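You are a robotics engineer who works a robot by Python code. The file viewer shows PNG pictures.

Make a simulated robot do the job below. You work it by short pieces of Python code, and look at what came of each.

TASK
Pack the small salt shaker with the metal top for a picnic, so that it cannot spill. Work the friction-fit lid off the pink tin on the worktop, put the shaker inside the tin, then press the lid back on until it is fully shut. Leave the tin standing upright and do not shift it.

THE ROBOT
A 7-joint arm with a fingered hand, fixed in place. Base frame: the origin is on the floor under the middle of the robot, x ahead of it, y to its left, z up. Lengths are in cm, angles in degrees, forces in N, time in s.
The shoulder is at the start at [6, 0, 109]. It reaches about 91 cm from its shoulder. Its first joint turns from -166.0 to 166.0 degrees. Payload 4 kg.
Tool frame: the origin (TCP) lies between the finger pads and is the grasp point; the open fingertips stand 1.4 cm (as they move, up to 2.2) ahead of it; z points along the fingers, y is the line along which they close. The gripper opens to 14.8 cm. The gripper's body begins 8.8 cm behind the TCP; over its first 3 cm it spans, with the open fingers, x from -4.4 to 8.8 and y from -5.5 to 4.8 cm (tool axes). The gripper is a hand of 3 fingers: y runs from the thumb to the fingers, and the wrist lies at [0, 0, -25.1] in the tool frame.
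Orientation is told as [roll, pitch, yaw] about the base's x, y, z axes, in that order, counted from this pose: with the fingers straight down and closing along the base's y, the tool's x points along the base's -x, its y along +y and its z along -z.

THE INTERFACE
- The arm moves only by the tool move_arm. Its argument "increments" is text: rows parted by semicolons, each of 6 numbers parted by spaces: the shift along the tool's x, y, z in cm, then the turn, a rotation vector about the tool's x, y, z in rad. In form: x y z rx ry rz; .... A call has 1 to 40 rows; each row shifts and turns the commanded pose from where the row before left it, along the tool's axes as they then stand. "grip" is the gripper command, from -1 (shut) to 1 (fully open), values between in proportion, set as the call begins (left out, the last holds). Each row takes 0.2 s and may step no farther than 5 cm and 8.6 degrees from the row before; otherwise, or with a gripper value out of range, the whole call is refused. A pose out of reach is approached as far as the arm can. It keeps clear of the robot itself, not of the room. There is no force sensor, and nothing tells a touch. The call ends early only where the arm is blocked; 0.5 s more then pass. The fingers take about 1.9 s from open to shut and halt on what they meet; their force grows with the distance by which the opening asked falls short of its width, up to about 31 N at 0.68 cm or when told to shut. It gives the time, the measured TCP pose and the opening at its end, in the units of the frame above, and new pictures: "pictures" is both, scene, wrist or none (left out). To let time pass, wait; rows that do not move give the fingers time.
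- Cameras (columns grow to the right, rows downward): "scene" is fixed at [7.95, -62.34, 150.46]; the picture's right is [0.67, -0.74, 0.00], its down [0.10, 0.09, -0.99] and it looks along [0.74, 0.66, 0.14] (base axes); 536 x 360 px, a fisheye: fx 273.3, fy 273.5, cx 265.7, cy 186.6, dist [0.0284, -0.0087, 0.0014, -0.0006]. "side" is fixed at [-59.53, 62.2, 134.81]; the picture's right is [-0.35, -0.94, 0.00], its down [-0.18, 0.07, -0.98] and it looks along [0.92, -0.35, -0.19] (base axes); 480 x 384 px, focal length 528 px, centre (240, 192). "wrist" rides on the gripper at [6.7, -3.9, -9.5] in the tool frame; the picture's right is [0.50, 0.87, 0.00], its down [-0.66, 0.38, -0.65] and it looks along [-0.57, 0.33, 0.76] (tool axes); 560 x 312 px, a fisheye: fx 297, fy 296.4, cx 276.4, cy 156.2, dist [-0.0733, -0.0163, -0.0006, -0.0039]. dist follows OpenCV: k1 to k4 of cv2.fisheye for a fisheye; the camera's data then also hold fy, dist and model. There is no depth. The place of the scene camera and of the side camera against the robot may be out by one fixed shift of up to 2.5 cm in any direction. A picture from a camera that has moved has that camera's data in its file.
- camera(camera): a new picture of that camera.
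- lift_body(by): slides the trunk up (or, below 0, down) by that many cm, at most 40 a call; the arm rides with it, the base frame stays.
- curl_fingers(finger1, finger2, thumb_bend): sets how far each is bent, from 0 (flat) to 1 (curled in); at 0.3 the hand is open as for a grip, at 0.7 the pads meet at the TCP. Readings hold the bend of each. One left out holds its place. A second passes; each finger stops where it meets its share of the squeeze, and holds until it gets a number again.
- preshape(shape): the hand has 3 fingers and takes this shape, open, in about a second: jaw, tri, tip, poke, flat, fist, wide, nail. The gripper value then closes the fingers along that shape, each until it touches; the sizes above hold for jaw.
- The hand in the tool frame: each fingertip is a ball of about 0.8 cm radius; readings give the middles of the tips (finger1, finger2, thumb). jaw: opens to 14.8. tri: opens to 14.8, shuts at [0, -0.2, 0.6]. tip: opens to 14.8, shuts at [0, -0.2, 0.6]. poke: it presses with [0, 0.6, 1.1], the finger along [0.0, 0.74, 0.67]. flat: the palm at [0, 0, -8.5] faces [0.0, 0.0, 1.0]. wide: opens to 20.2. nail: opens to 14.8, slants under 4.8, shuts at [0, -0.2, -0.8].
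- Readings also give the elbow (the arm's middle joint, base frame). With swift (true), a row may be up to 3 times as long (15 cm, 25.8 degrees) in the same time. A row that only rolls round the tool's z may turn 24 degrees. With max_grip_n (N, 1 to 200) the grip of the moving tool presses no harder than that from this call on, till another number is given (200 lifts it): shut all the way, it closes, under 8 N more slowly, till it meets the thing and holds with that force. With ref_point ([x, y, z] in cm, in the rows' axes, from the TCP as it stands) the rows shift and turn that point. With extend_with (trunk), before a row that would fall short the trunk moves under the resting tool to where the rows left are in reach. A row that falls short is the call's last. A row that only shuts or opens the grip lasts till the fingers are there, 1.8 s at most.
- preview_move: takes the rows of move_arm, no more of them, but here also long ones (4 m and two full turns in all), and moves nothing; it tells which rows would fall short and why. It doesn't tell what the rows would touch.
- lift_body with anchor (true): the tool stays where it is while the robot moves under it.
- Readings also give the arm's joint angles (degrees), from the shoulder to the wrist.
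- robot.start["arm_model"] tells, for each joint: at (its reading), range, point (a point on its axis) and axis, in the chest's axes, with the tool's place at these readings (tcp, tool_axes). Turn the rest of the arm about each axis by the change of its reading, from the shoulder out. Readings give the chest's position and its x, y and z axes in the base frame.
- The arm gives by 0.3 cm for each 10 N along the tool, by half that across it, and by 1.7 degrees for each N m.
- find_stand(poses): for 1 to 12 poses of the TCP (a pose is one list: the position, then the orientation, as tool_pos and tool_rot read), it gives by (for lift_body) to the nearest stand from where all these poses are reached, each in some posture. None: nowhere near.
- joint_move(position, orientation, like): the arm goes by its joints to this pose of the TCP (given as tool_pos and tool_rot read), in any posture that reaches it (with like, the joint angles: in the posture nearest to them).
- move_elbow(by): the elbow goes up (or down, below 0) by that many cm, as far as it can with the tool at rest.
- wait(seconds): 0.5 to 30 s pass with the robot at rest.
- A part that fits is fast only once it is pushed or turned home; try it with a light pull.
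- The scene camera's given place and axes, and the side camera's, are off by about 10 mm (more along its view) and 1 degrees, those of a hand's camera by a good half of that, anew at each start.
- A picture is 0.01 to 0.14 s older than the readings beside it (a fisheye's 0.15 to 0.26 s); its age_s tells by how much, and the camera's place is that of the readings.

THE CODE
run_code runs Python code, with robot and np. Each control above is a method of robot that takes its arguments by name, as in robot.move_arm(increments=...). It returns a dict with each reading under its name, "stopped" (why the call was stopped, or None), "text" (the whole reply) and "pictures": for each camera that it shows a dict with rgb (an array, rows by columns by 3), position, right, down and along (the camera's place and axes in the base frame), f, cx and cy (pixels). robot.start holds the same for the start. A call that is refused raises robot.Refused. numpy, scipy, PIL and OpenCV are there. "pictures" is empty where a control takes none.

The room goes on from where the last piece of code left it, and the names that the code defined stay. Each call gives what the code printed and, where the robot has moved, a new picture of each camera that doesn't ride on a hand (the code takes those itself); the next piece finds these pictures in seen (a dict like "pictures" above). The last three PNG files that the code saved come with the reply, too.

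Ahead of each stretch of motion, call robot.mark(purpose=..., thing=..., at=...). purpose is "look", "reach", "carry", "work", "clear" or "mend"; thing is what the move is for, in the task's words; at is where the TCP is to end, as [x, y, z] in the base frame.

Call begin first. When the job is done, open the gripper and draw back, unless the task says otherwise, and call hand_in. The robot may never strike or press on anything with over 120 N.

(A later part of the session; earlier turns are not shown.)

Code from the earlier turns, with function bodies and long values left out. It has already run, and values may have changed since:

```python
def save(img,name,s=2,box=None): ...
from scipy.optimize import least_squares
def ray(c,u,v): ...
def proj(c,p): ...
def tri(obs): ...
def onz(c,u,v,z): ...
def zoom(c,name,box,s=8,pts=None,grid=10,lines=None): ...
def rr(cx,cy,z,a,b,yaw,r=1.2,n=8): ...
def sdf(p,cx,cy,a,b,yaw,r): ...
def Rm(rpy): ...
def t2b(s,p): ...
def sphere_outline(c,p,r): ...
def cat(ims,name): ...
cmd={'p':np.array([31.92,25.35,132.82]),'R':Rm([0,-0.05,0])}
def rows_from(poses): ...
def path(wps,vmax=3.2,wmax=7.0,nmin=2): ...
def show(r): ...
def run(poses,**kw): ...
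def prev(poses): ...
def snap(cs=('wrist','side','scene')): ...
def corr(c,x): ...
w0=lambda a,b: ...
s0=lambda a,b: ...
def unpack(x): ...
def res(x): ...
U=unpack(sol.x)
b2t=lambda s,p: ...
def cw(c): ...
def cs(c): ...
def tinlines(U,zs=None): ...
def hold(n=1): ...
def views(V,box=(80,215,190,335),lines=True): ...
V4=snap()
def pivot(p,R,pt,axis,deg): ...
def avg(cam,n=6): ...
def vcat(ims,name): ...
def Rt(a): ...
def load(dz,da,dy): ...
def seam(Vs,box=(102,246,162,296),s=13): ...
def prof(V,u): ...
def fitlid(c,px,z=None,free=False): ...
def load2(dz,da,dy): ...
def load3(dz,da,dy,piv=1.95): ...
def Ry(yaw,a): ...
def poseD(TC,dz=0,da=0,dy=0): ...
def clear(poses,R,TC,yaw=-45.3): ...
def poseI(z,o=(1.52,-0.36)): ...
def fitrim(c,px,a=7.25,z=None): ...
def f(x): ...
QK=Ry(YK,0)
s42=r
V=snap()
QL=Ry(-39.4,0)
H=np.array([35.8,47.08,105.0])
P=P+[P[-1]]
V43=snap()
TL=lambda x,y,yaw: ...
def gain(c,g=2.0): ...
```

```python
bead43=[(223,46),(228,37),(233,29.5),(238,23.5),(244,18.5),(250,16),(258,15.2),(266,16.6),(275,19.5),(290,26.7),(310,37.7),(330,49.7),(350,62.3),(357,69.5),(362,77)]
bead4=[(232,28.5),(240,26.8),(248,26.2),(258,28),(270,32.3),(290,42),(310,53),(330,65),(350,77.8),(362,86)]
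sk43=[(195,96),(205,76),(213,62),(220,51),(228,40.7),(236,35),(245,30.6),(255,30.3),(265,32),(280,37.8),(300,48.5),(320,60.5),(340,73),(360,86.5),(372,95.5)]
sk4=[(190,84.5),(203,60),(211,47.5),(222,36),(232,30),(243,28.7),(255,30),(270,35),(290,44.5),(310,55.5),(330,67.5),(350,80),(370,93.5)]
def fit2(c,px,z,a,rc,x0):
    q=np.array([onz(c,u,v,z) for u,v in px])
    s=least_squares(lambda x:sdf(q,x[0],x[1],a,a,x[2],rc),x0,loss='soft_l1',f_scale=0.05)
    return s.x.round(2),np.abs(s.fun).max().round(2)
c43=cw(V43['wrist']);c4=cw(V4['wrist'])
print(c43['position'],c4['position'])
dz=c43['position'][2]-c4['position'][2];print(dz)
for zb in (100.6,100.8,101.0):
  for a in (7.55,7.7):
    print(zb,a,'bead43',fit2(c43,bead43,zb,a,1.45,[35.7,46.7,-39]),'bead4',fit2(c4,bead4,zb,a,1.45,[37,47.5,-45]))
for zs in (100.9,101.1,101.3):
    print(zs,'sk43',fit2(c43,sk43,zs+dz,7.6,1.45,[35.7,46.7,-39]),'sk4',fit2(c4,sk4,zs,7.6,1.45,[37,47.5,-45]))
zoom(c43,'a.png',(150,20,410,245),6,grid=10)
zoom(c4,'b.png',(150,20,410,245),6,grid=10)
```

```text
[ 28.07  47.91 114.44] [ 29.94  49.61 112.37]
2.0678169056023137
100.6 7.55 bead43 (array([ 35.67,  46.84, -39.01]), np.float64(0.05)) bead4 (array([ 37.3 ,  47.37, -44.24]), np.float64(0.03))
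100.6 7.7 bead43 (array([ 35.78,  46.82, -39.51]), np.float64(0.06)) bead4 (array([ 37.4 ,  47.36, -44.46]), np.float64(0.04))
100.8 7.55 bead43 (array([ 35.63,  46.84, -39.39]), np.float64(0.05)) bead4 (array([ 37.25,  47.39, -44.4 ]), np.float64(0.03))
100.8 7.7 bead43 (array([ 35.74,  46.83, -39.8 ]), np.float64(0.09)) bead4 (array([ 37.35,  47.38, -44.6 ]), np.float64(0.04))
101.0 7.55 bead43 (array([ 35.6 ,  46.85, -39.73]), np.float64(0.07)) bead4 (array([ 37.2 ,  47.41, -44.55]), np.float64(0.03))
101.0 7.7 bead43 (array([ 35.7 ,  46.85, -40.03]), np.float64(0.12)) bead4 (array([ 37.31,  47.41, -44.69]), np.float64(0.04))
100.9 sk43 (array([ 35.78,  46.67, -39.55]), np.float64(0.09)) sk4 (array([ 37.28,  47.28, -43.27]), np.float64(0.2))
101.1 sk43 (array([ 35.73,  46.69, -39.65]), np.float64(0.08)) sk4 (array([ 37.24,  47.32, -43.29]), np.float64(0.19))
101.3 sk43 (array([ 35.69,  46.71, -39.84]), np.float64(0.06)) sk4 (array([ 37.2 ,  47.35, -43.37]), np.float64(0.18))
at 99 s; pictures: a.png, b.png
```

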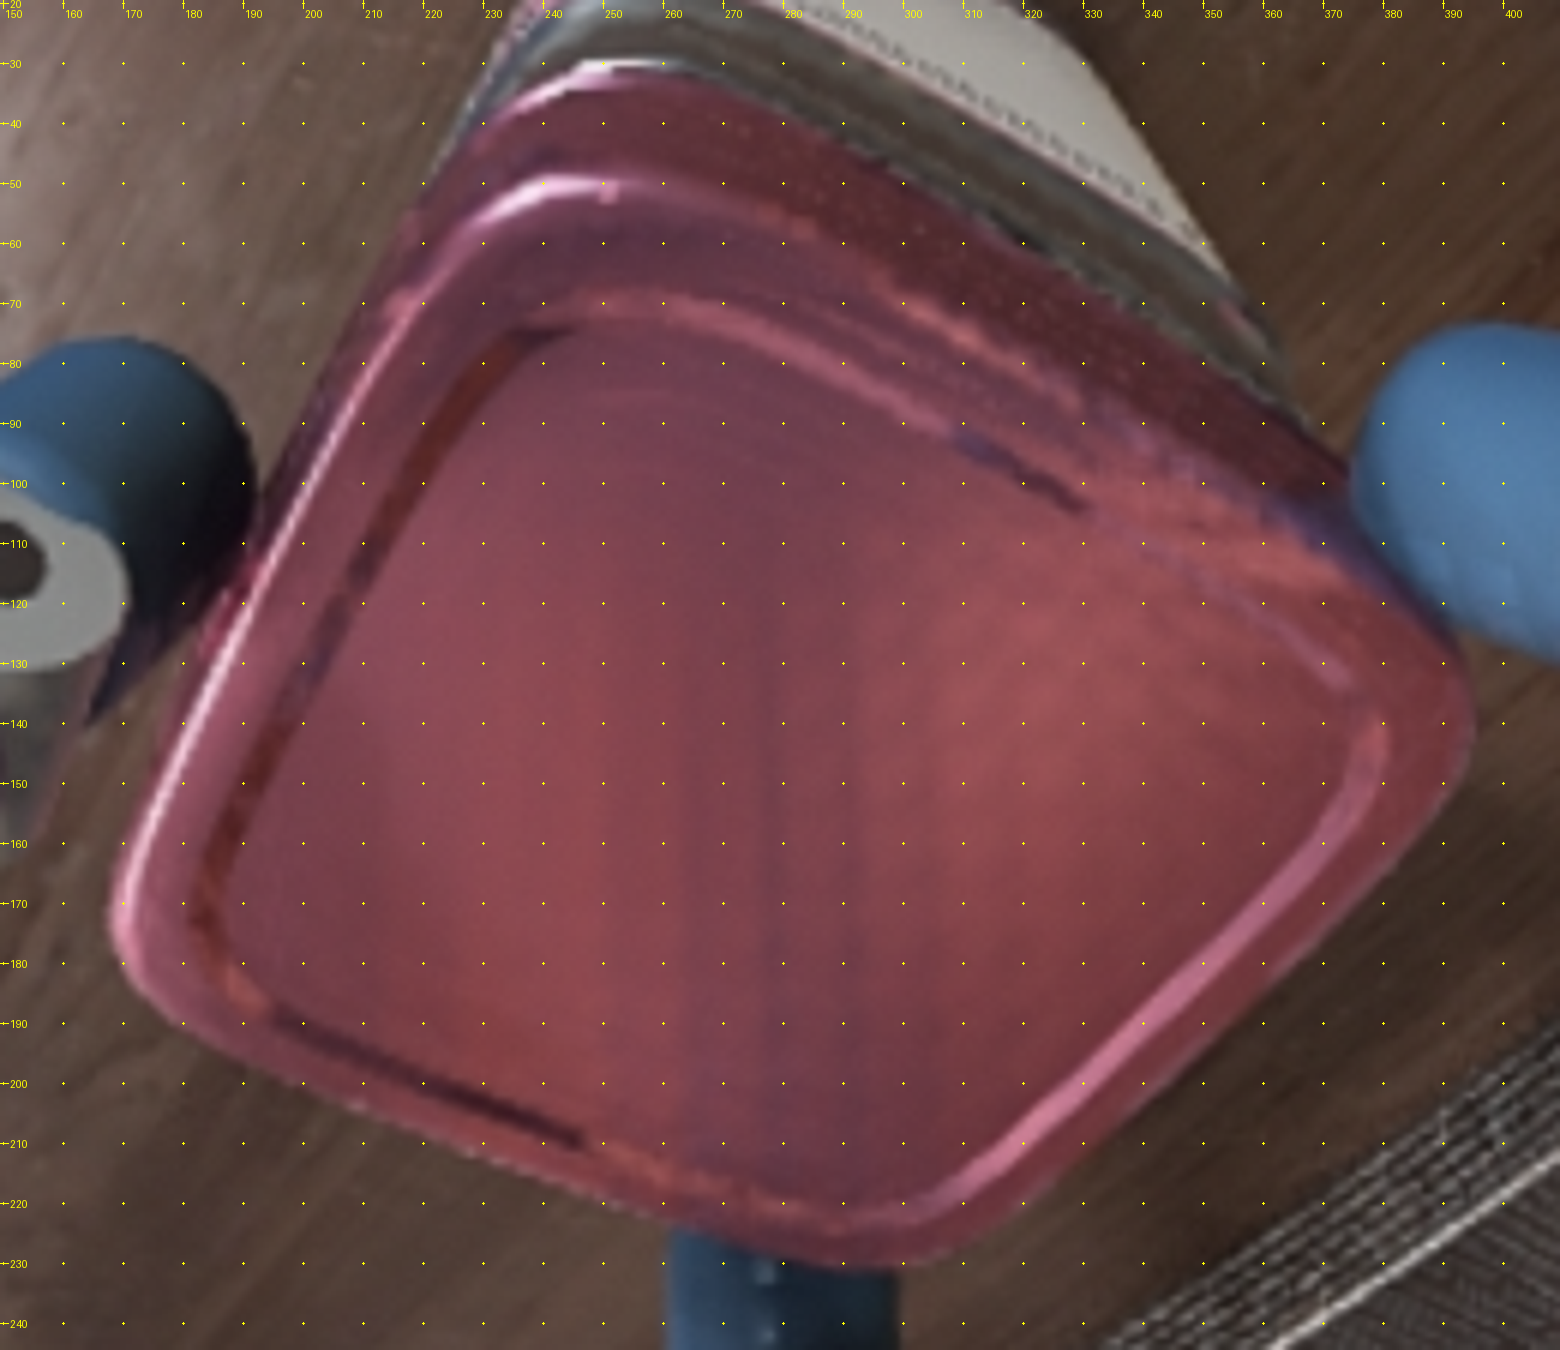

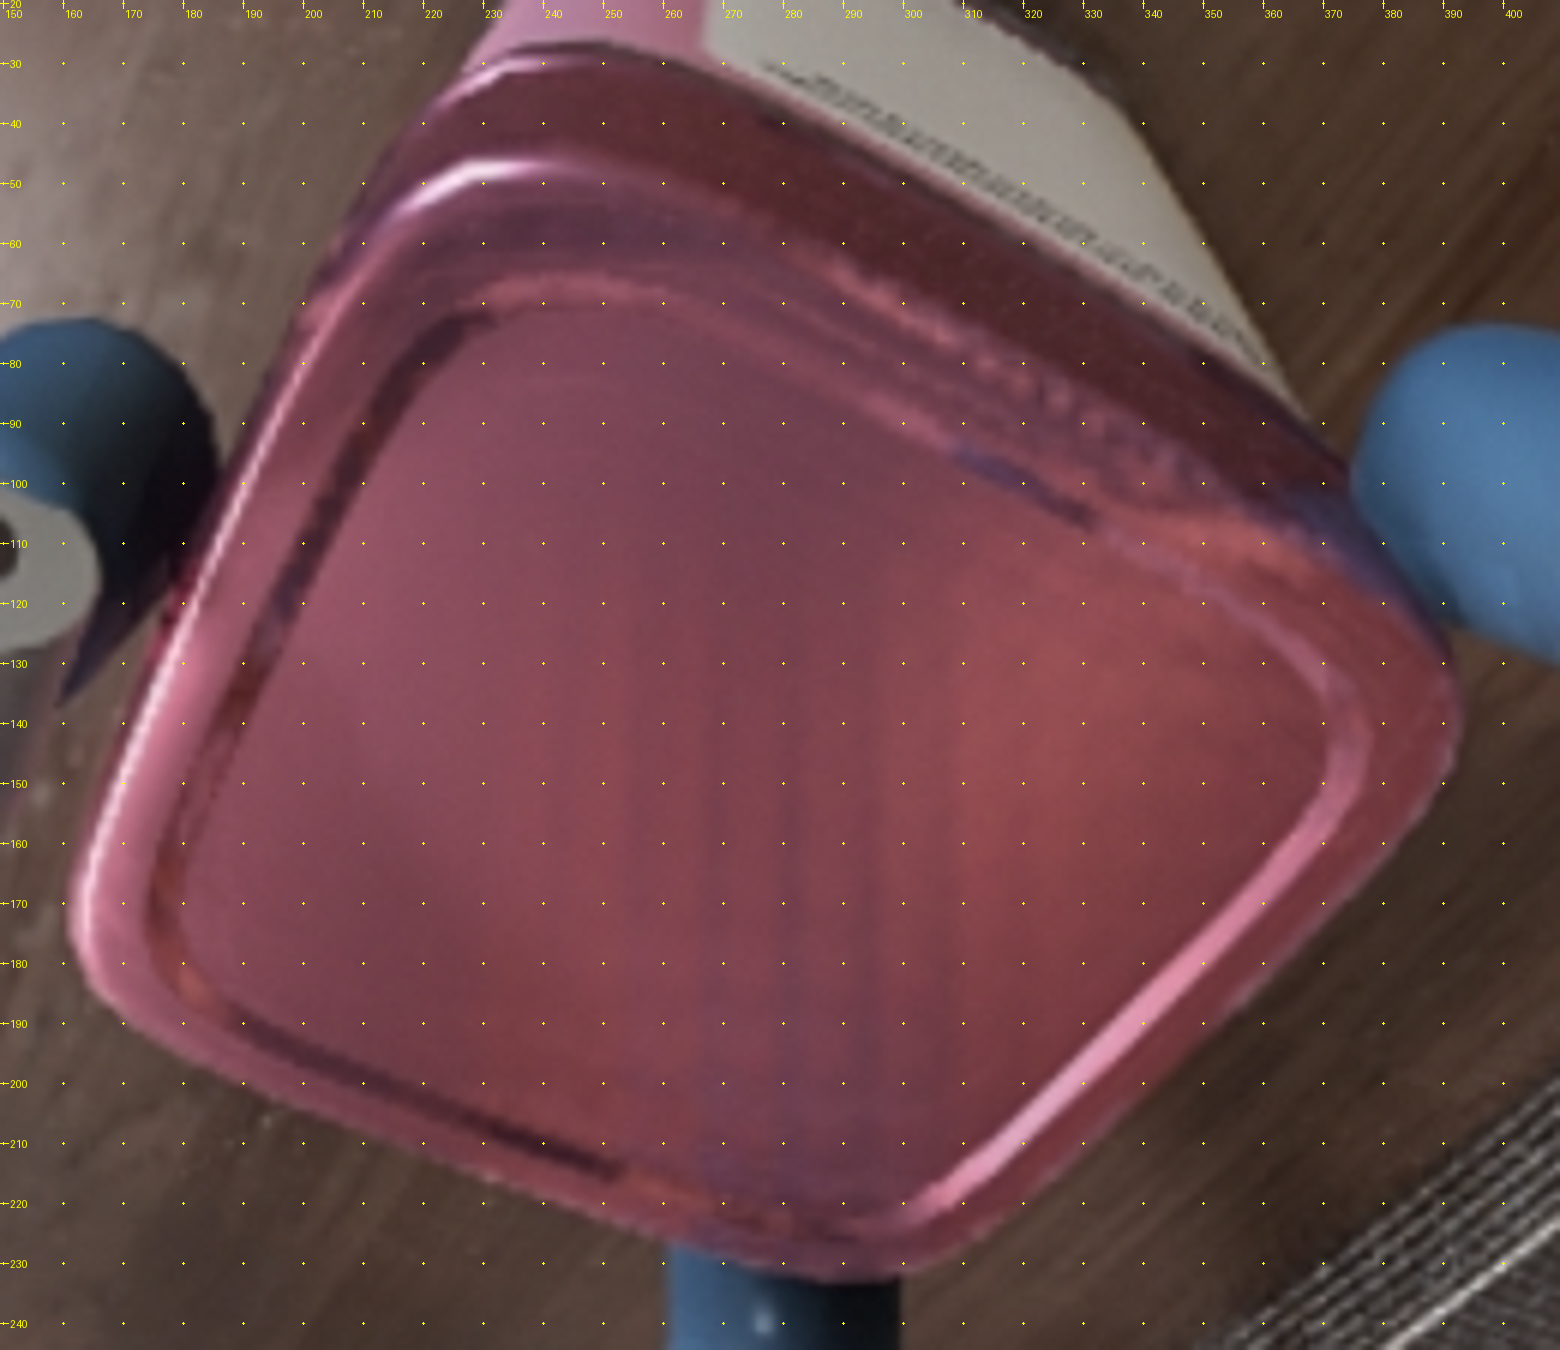

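```python
top43=[(167.5,172),(170,181),(178,189),(195,198),(220,208.3),(250,220),(275,228.3),(290,231),(305,229.5),(320,221),(340,203.5),(360,185),(380,164.5),(391,152),(395,140)]
top4=[(160.7,172),(163,182),(171,191),(190,201),(220,212.7),(250,224),(275,231.5),(288,233),(302,230.5),(318,221),(340,201),(360,182),(380,162),(390,149.5),(393,138)]
def lidfit(c,top,sk,x0,a=7.6,rc=1.45,h=1.55,tilt=False):
    def f(x):
        q=np.array([onz(c,u,v,x[3]) for u,v in top]+[onz(c,u,v,x[3]-h) for u,v in sk])
        return sdf(q,x[0],x[1],a,a,x[2],rc)
    s=least_squares(f,x0,loss='soft_l1',f_scale=0.05);print(s.x.round(2),s.fun.round(2));return s.x
for a in (7.55,7.7):
    x43=lidfit(c43,top43,sk43,[35.7,46.7,-39,105.4],a=a)
    x4=lidfit(c4,top4,sk4,[37.1,47.4,-45,103.5],a=a)
    for dzb in (1.75,1.9):
        print(' bead4',fit2(c4,bead4,x4[3]-dzb,a+0.05,1.45,[37,47.5,-45]),' bead43',fit2(c43,bead43,102.7-dzb,a+0.05,1.45,[35.7,46.7,-39]))
for n in ('V2','V4','V7'):
    print(n,cw(globals()[n]['wrist'])['position'])
```

```text
[ 35.43  46.84 -40.32 105.92] [-0.08 -0.03 -0.05 -0.02  0.01  0.06  0.03  0.01  0.04  0.01  0.02  0.01 -0.04 -0.05 -0.06  0.03  0.03  0.01 -0.02 -0.02 -0.01  0.03 -0.   -0.02  0.    0.02
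  0.02  0.02  0.01 -0.02]
[ 36.9   47.53 -44.99 104.11] [-0.13 -0.06 -0.03  0.02  0.04  0.09  0.03  0.02 -0.02 -0.02 -0.01 -0.01 -0.01 -0.01 -0.02  0.08  0.03 -0.03 -0.03  0.   -0.02 -0.04  0.    0.04  0.04  0.04
  0.03  0.01]
 bead4 (array([ 36.94,  47.61, -44.85]), np.float64(0.03))  bead43 (array([ 35.64,  46.84, -39.78]), np.float64(0.08))
 bead4 (array([ 36.97,  47.59, -44.84]), np.float64(0.03))  bead43 (array([ 35.67,  46.84, -39.55]), np.float64(0.05))
[ 35.58  46.82 -40.28 105.75] [-0.09 -0.03 -0.05 -0.02  0.02  0.07  0.04  0.01  0.03  0.    0.02  0.01 -0.04 -0.05 -0.07  0.04  0.04  0.01 -0.02 -0.02 -0.01  0.03 -0.   -0.02  0.01  0.03
  0.02  0.03  0.01 -0.01]
[ 37.04  47.5  -44.97 103.94] [-0.13 -0.07 -0.03  0.03  0.05  0.1   0.04  0.02 -0.03 -0.02 -0.01 -0.01 -0.01 -0.02 -0.03  0.08  0.03 -0.03 -0.04 -0.   -0.03 -0.04  0.01  0.05  0.05  0.04
  0.04  0.02]
 bead4 (array([ 37.08,  47.58, -44.84]), np.float64(0.03))  bead43 (array([ 35.75,  46.84, -40.04]), np.float64(0.13))
 bead4 (array([ 37.12,  47.56, -44.82]), np.float64(0.03))  bead43 (array([ 35.77,  46.83, -39.9 ]), np.float64(0.11))
V2 [ 29.85  49.5  111.41]
V4 [ 29.94  49.61 112.37]
V7 [ 29.96  49.4  112.28]
at 99 s; pictures: none, as the robot has not moved
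```

```python
QL=Ry(-39.2,0)
S=np.array([35.88,47.03,102.3])
robot.mark(purpose='work',thing='lid of the pink tin: set on the neck and press home',at=[35.9,47.0,101.6])
P=[(np.array([35.88,47.03,z]),QL) for z in (104.6,104.1,103.6,103.1,102.7,102.4,102.3,102.3)]
s44=run(P)
V44=snap()
views(V44,box=(80,215,190,335),lines=None)
prof(V44,122);prof(V43,122)
```

```text
{'stopped': None, 'time': 100.8, 'tool_pos': [35.99, 47.07, 102.42], 'tool_rot': [0.3, 0.2, -39.2], 'gripper_width': 8.19, 'bend': [0.48, 0.47, 0.48], 'fingertips': [[4.32, 2.37, 0.54], [-4.4, 2.52, 0.6], [0.03, -4.96, 0.54]], 'joint angles': [-54.8, 41.0, 4.3, 74.5, -3.0, 64.4, 8.6], 'elbow': [20.04, 20.59, 137.86], 'trunk travel left (down, up)': [-58.5, 0.5]}
cmd [ 35.88  47.03 102.3 ]
R [ 85 102 122 131 141 141 137 132 134 133 129 126 130  97  89  84  81  82  82  83  81  71  66  66  78  96 121 122 148 164 119 149 110 158 157]
G [ 61  70  79  80  86  86  84  81  85  85  80  77  83  54  50  48  46  47  46  47  50  50  57  62  68  72  85  87 125 154 116 147 108 155 155]
R [ 84  89  93  98  95  89  85  91  67  60  60  63  65  70  89  79  77  74  75  72  74  73  75  78  86 103 133 129 152 168 120 151 112 159 158]
G [ 46  49  52  55  53  49  48  61  47  47  49  49  50  58  82  75  75  73  73  70  71  70  72  73  73  76  95  92 128 158 117 148 109 156 155]
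at 101 s; pictures: scene, side, a.png, b.png
```

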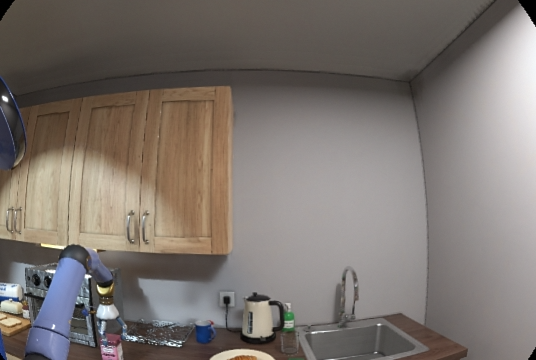

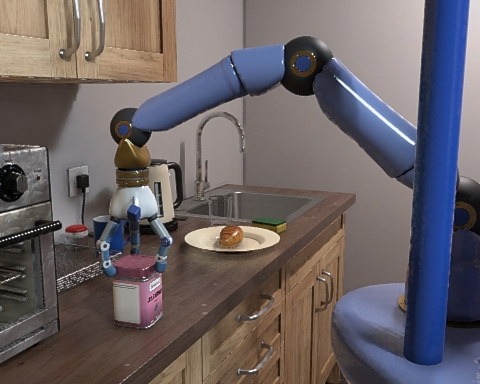

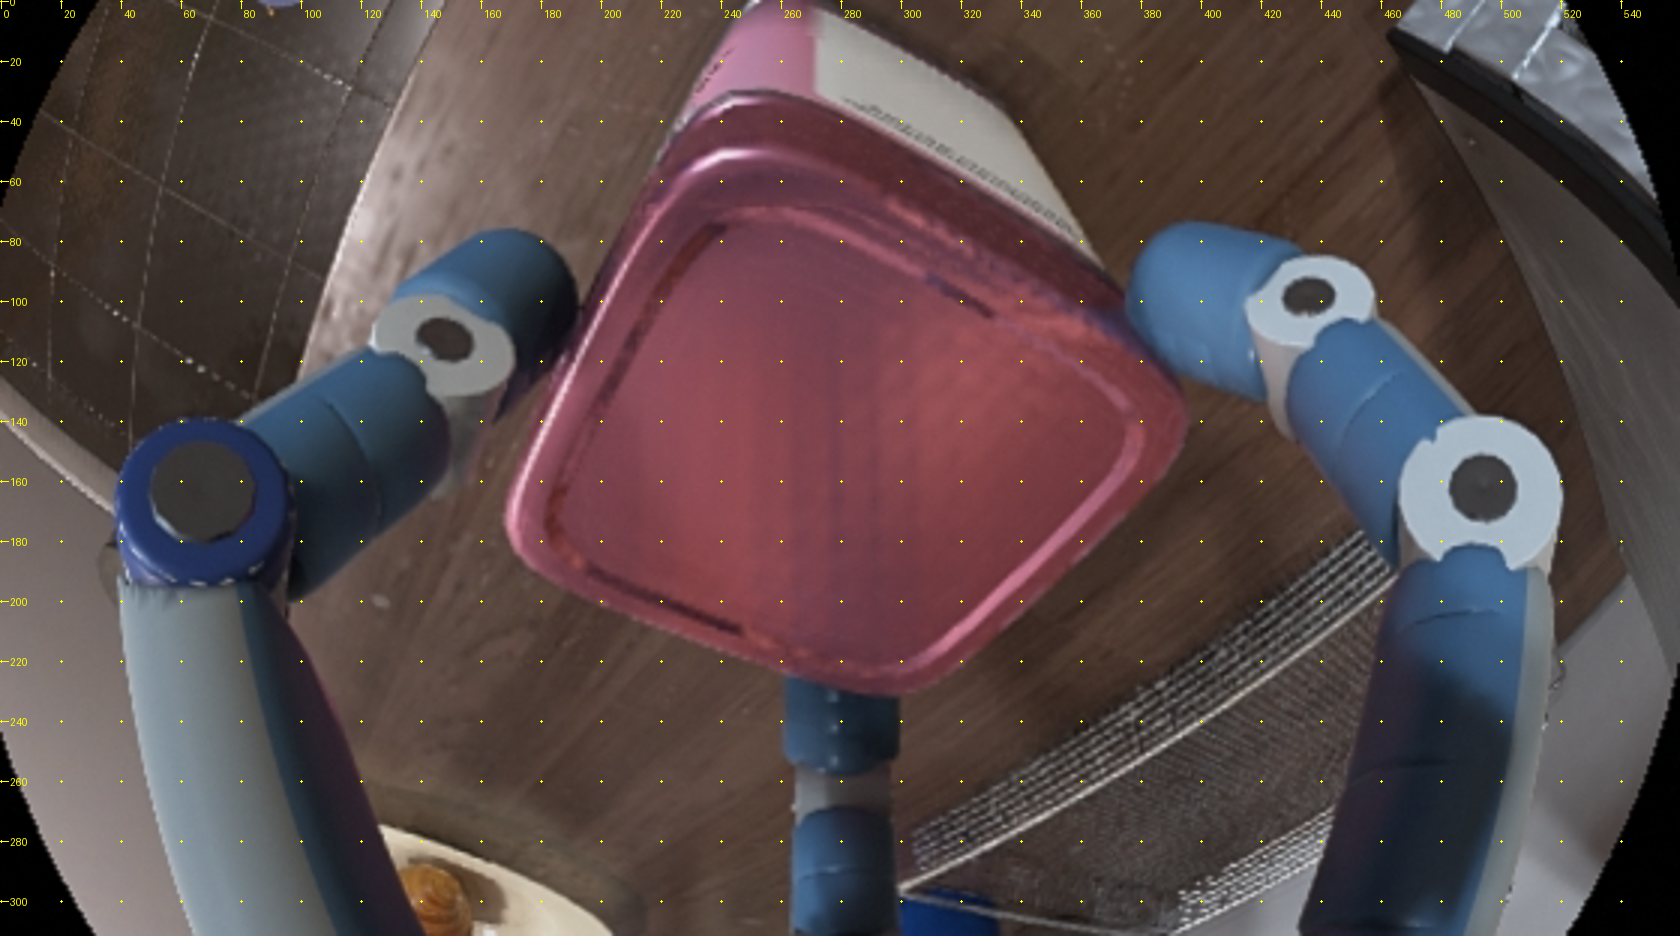

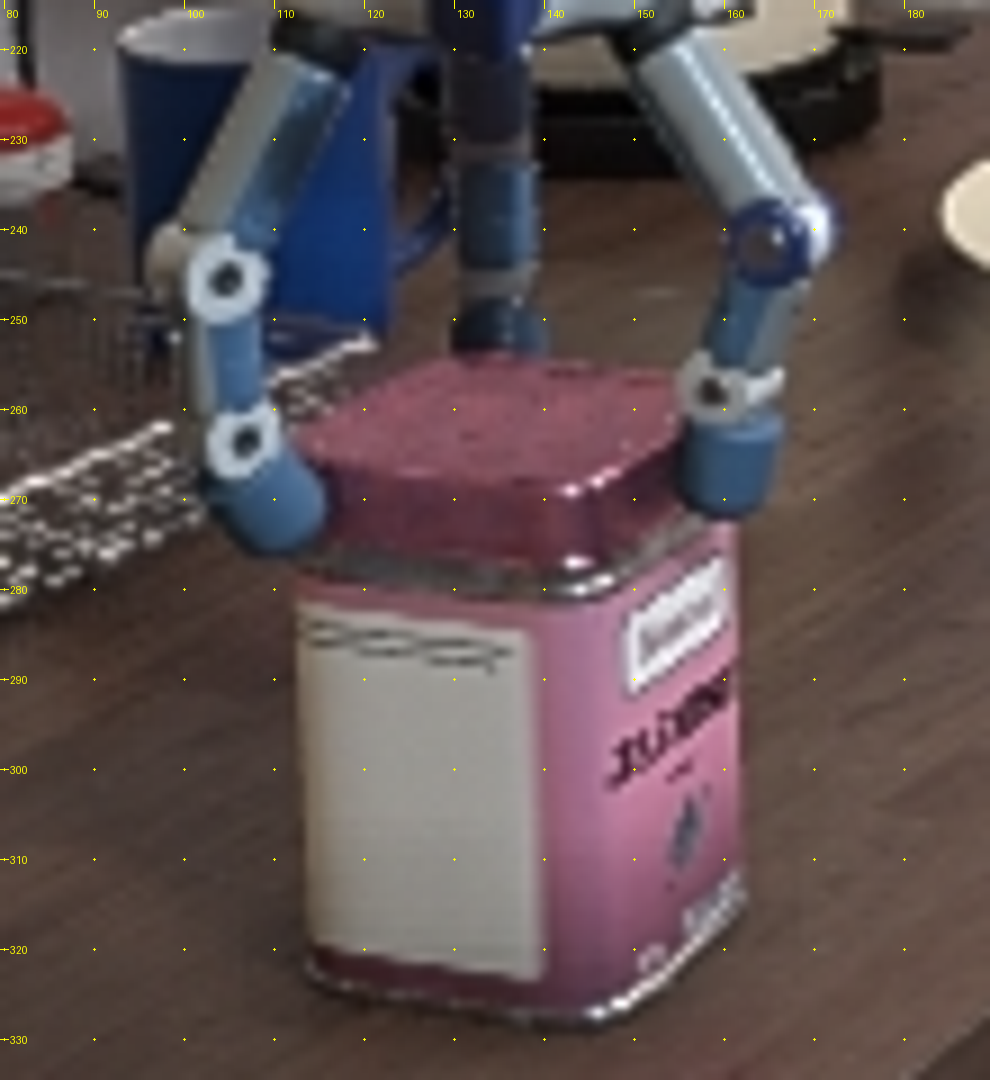

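```python
P=[(np.array([35.88,47.03,z]),QL) for z in (102.2,102.0,101.75,101.5,101.35,101.35,101.35)]
s45=run(P,grip=-1,max_grip_n=28)
V45=snap()
views(V45,box=(80,215,190,335),lines=None)
prof(V45,122)
```

```text
{'stopped': None, 'time': 102.3, 'tool_pos': [35.97, 46.93, 102.16], 'tool_rot': [0.4, 0.1, -39.2], 'gripper_width': 8.11, 'bend': [0.48, 0.48, 0.48], 'fingertips': [[4.27, 2.43, 0.53], [-4.21, 2.52, 0.52], [0.06, -4.87, 0.44]], 'joint angles': [-54.8, 41.2, 4.4, 74.6, -3.0, 64.0, 8.7], 'elbow': [19.99, 20.5, 137.83], 'trunk travel left (down, up)': [-58.5, 0.5]}
cmd [ 35.88  47.03 101.35]
R [ 80  92 110 123 131 136 135 135 134 136 130 128 125 106  87  85  81  82  84  83  81  91  71  65  77  90 122 121 147 164 119 148 111 157 156]
G [ 61  66  74  79  80  83  82  83  84  86  81  79  77  61  48  49  45  46  48  47  47  63  56  57  66  65  86  85 123 154 115 146 108 154 154]
at 102 s; pictures: scene, side, a.png, b.png
```

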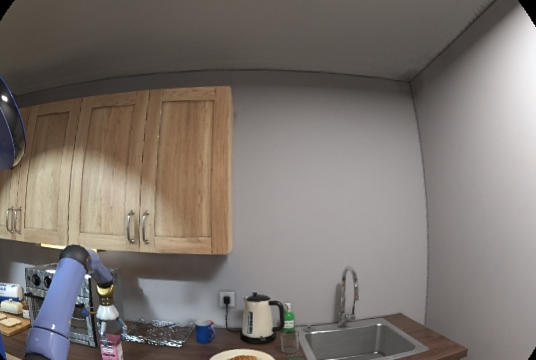

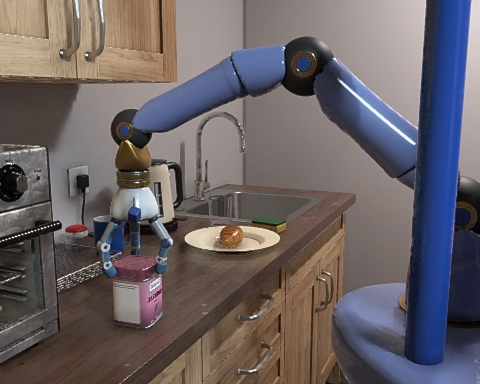

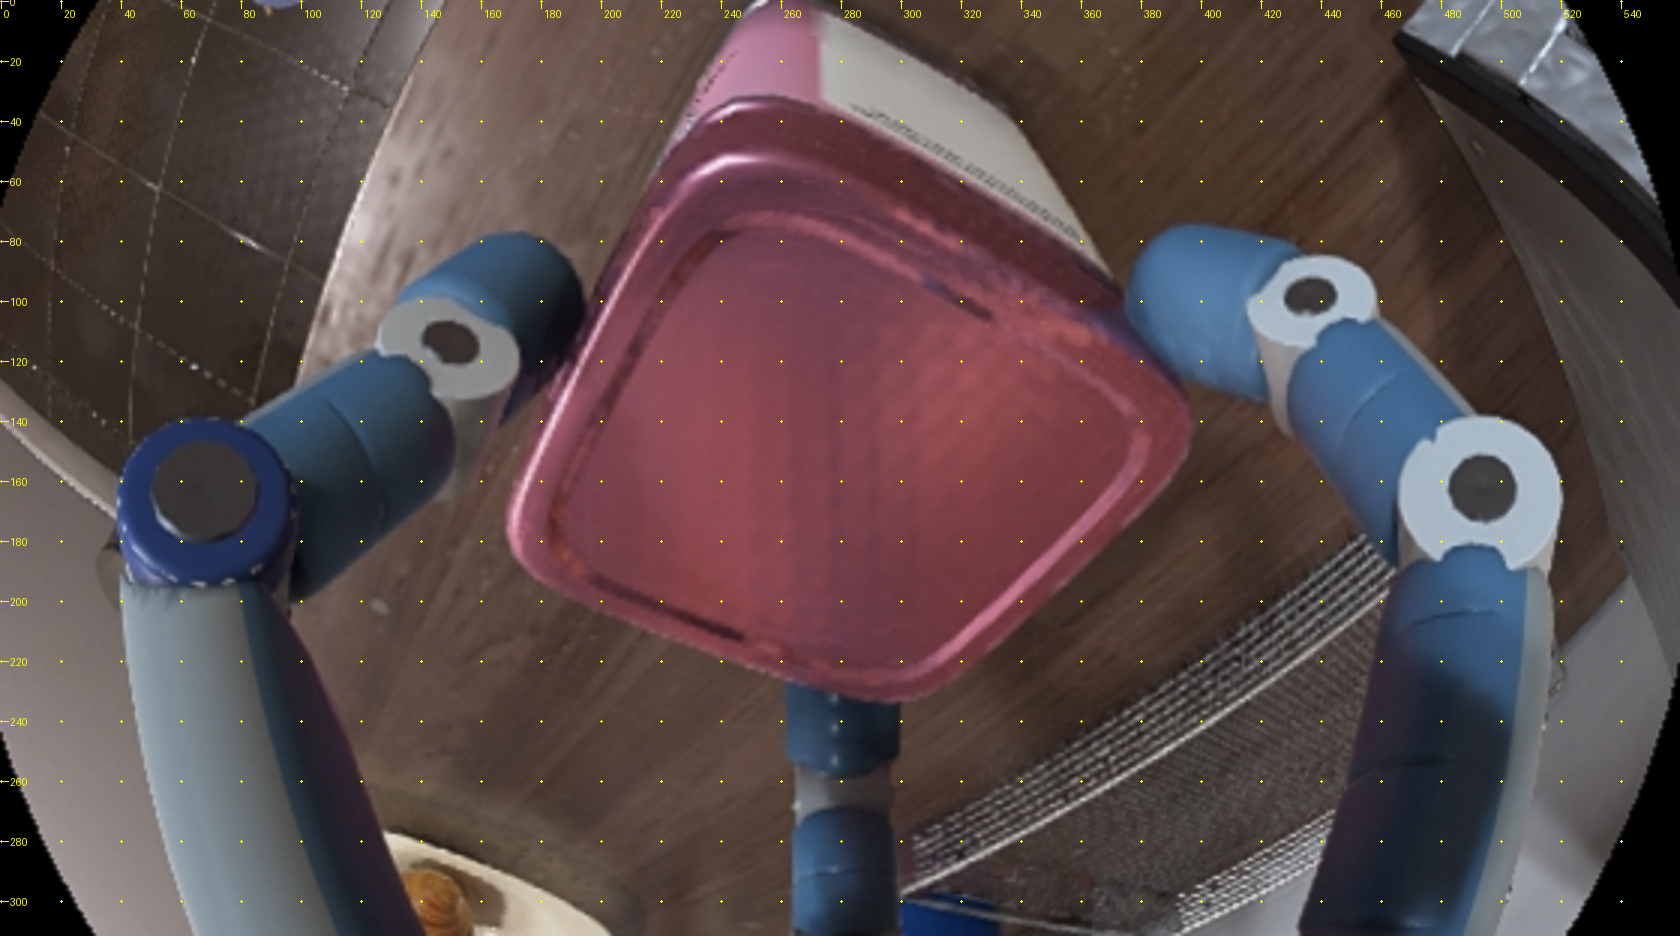

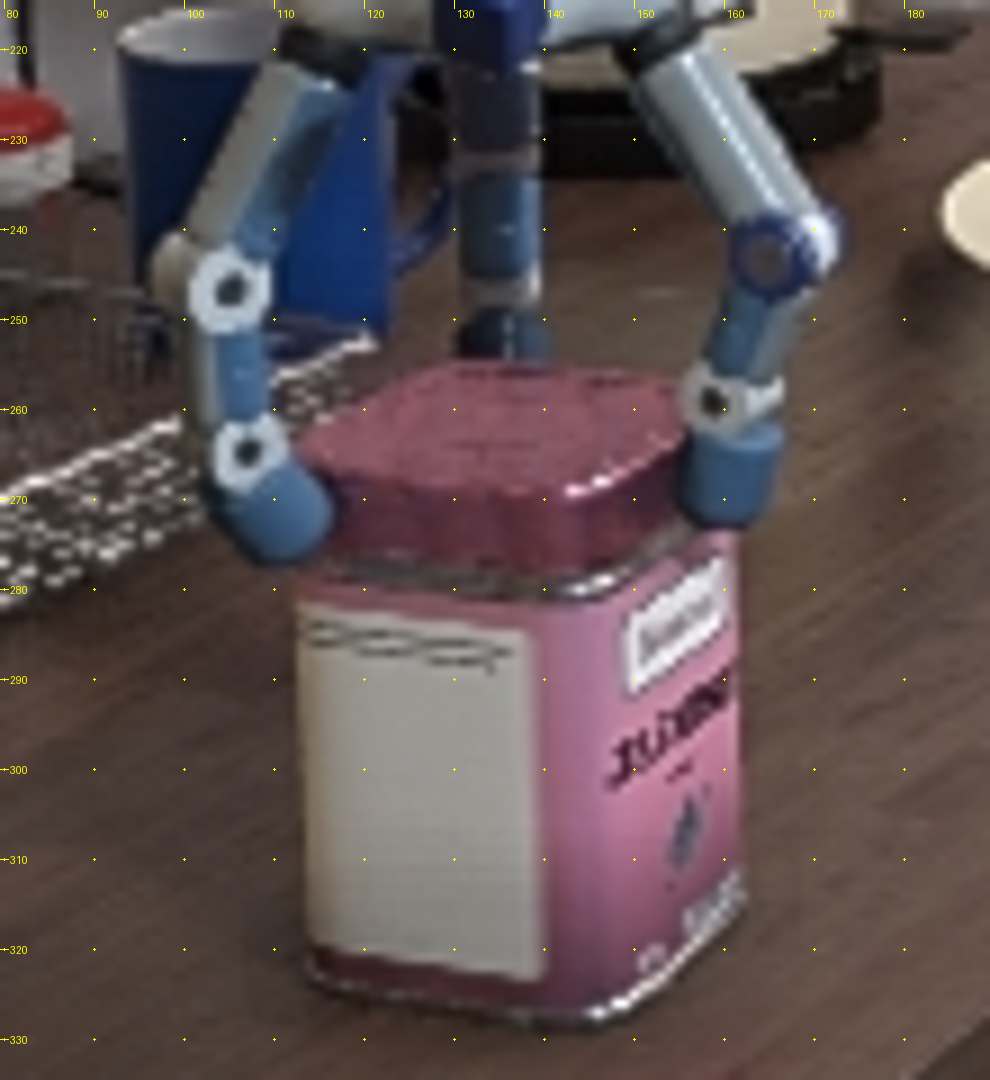

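```python
robot.mark(purpose='work',thing='lid of the pink tin: light pull to check that it holds',at=[35.9,47.0,102.8])
P=[(np.array([35.88,47.03,z]),QL) for z in (101.7,102.1,102.45,102.7,102.85,102.85)]
s46=run(P)
V46=snap()
views(V46,box=(80,215,190,335),lines=None)
prof(V46,122)
def bot(V,u): print(V['side']['rgb'][312:332,u:u+5,1].astype(float).mean(1).round().astype(int))
bot(V45,122);bot(V46,122)
```

```text
{'stopped': None, 'time': 103.8, 'tool_pos': [35.87, 46.87, 102.7], 'tool_rot': [0.2, 0.1, -39.3], 'gripper_width': 8.11, 'bend': [0.48, 0.48, 0.48], 'fingertips': [[4.32, 2.37, 0.56], [-4.21, 2.52, 0.52], [0.06, -4.87, 0.44]], 'joint angles': [-54.7, 40.7, 4.4, 74.4, -3.0, 64.8, 8.7], 'elbow': [20.02, 20.09, 138.29], 'trunk travel left (down, up)': [-58.5, 0.5]}
cmd [ 35.88  47.03 102.85]
R [112 129 133 133 133 131 130 132 130 126 118  99  90  87  82  80  81  82  80  78  73  68  86  92 121 120 156 162 106 158 105 159 156 155 154]
G [ 74  83  82  82  83  83  83  85  82  78  71  56  50  50  47  45  46  46  47  54  62  63  74  65  84  86 137 155 104 157 103 157 154 153 152]
[136 133 133 130 130 128 126 122 124 102  41  36  38  57  35  40  46  48  50  54]
[136 133 133 130 130 128 130  91  41  36  38  49  35  31  33  37  39  42  48  52]
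at 104 s; pictures: scene, side, a.png, b.png
```

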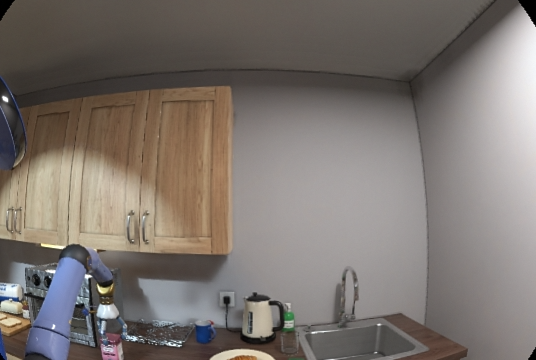

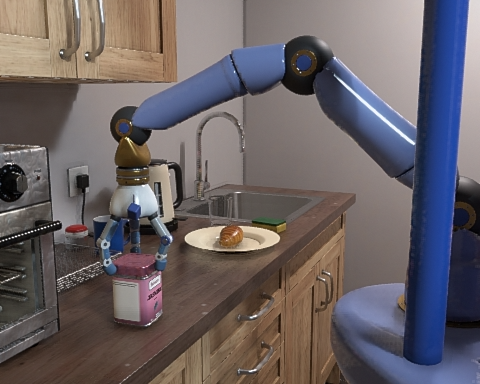

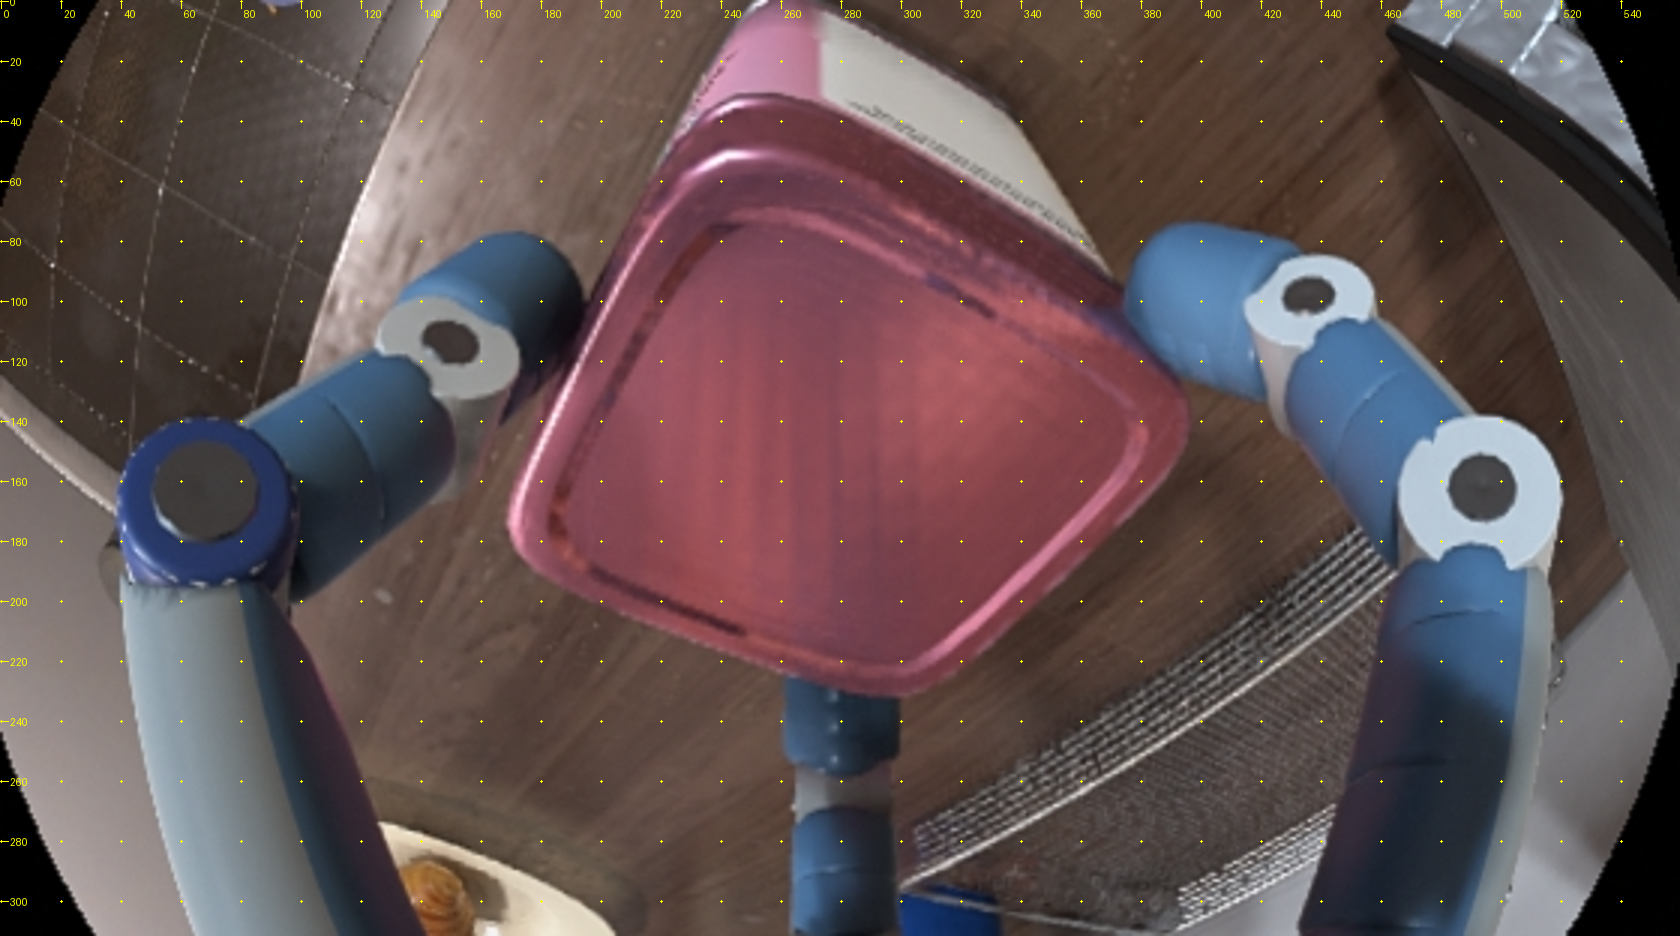

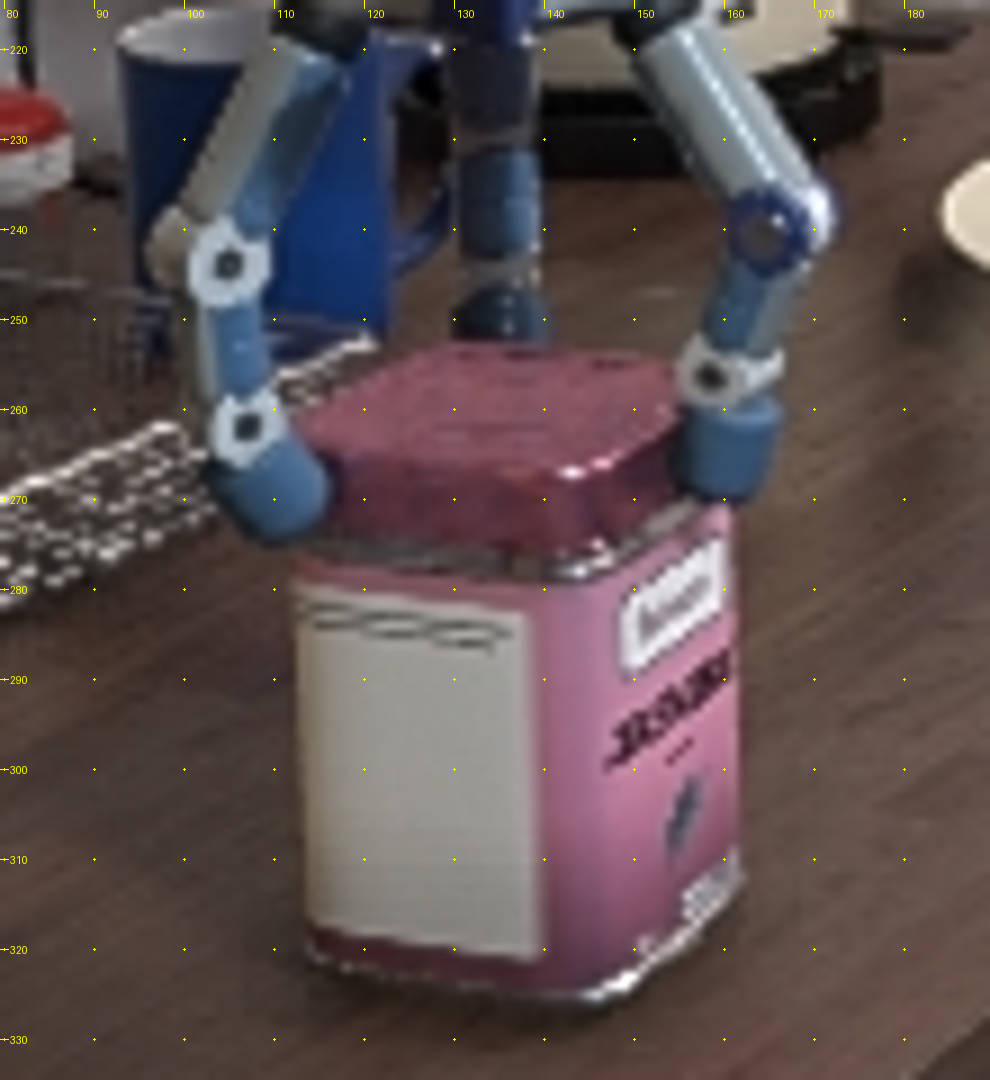

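```python
QF=Ry(-44.8,0)
F=np.array([37.22,47.74,102.1])
robot.mark(purpose='mend',thing='pink tin: set it down on the spot where it first stood',at=F.tolist())
a=np.array([35.88,47.03])
P=[]
for t,z in [(0.12,102.88),(0.36,102.9),(0.66,102.9),(0.9,102.8),(1,102.6),(1,102.3),(1,102.1),(1,102.1)]:
    P.append((np.r_[a+(F[:2]-a)*t,z],Ry(-39.2+(-44.8+39.2)*t,0)))
s47=run(P)
V47=snap()
views(V47,box=(80,215,190,335))
zoom(cs(robot.start['pictures']['side']),'c.png',(80,215,190,335),9,lines=tinlines(U))
prof(V47,118);prof({'side':robot.start['pictures']['side']},118)
```

```text
{'stopped': None, 'time': 105.4, 'tool_pos': [37.34, 47.65, 102.24], 'tool_rot': [0.3, 0.1, -44.6], 'gripper_width': 8.1, 'bend': [0.48, 0.47, 0.48], 'fingertips': [[4.32, 2.37, 0.56], [-4.4, 2.39, 0.49], [0.06, -4.87, 0.44]], 'joint angles': [-54.9, 43.4, 3.1, 70.2, -2.5, 66.1, 12.8], 'elbow': [20.64, 21.26, 137.06], 'trunk travel left (down, up)': [-58.5, 0.5]}
cmd [ 37.22  47.74 102.1 ]
R [101 126 135 133 133 129 132 133 131 126 125 113  91  90  94  92  96  92  85  77  67  73  87  81 118 117 139 157 112 139 102 149 148 146 146]
G [ 67  82  85  83  84  81  84  86  84  79  77  65  46  45  48  46  51  50  48  49  50  65  75  56  82  80 114 144 106 134  97 144 144 140 140]
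R [110 135 145 148 150 150 148 150 148 147 144 108  87  90  89  82  78  74  70  89  76  76  88  96 119 119 146 158 106 145 102 153 150 148 148]
G [ 76  88  90  91  94  94  93  95  93  92  90  58  44  51  51  46  43  40  36  60  57  64  73  70  82  83 123 147 100 140  97 148 145 142 142]
at 105 s; pictures: scene, side, a.png, b.png, c.png
```

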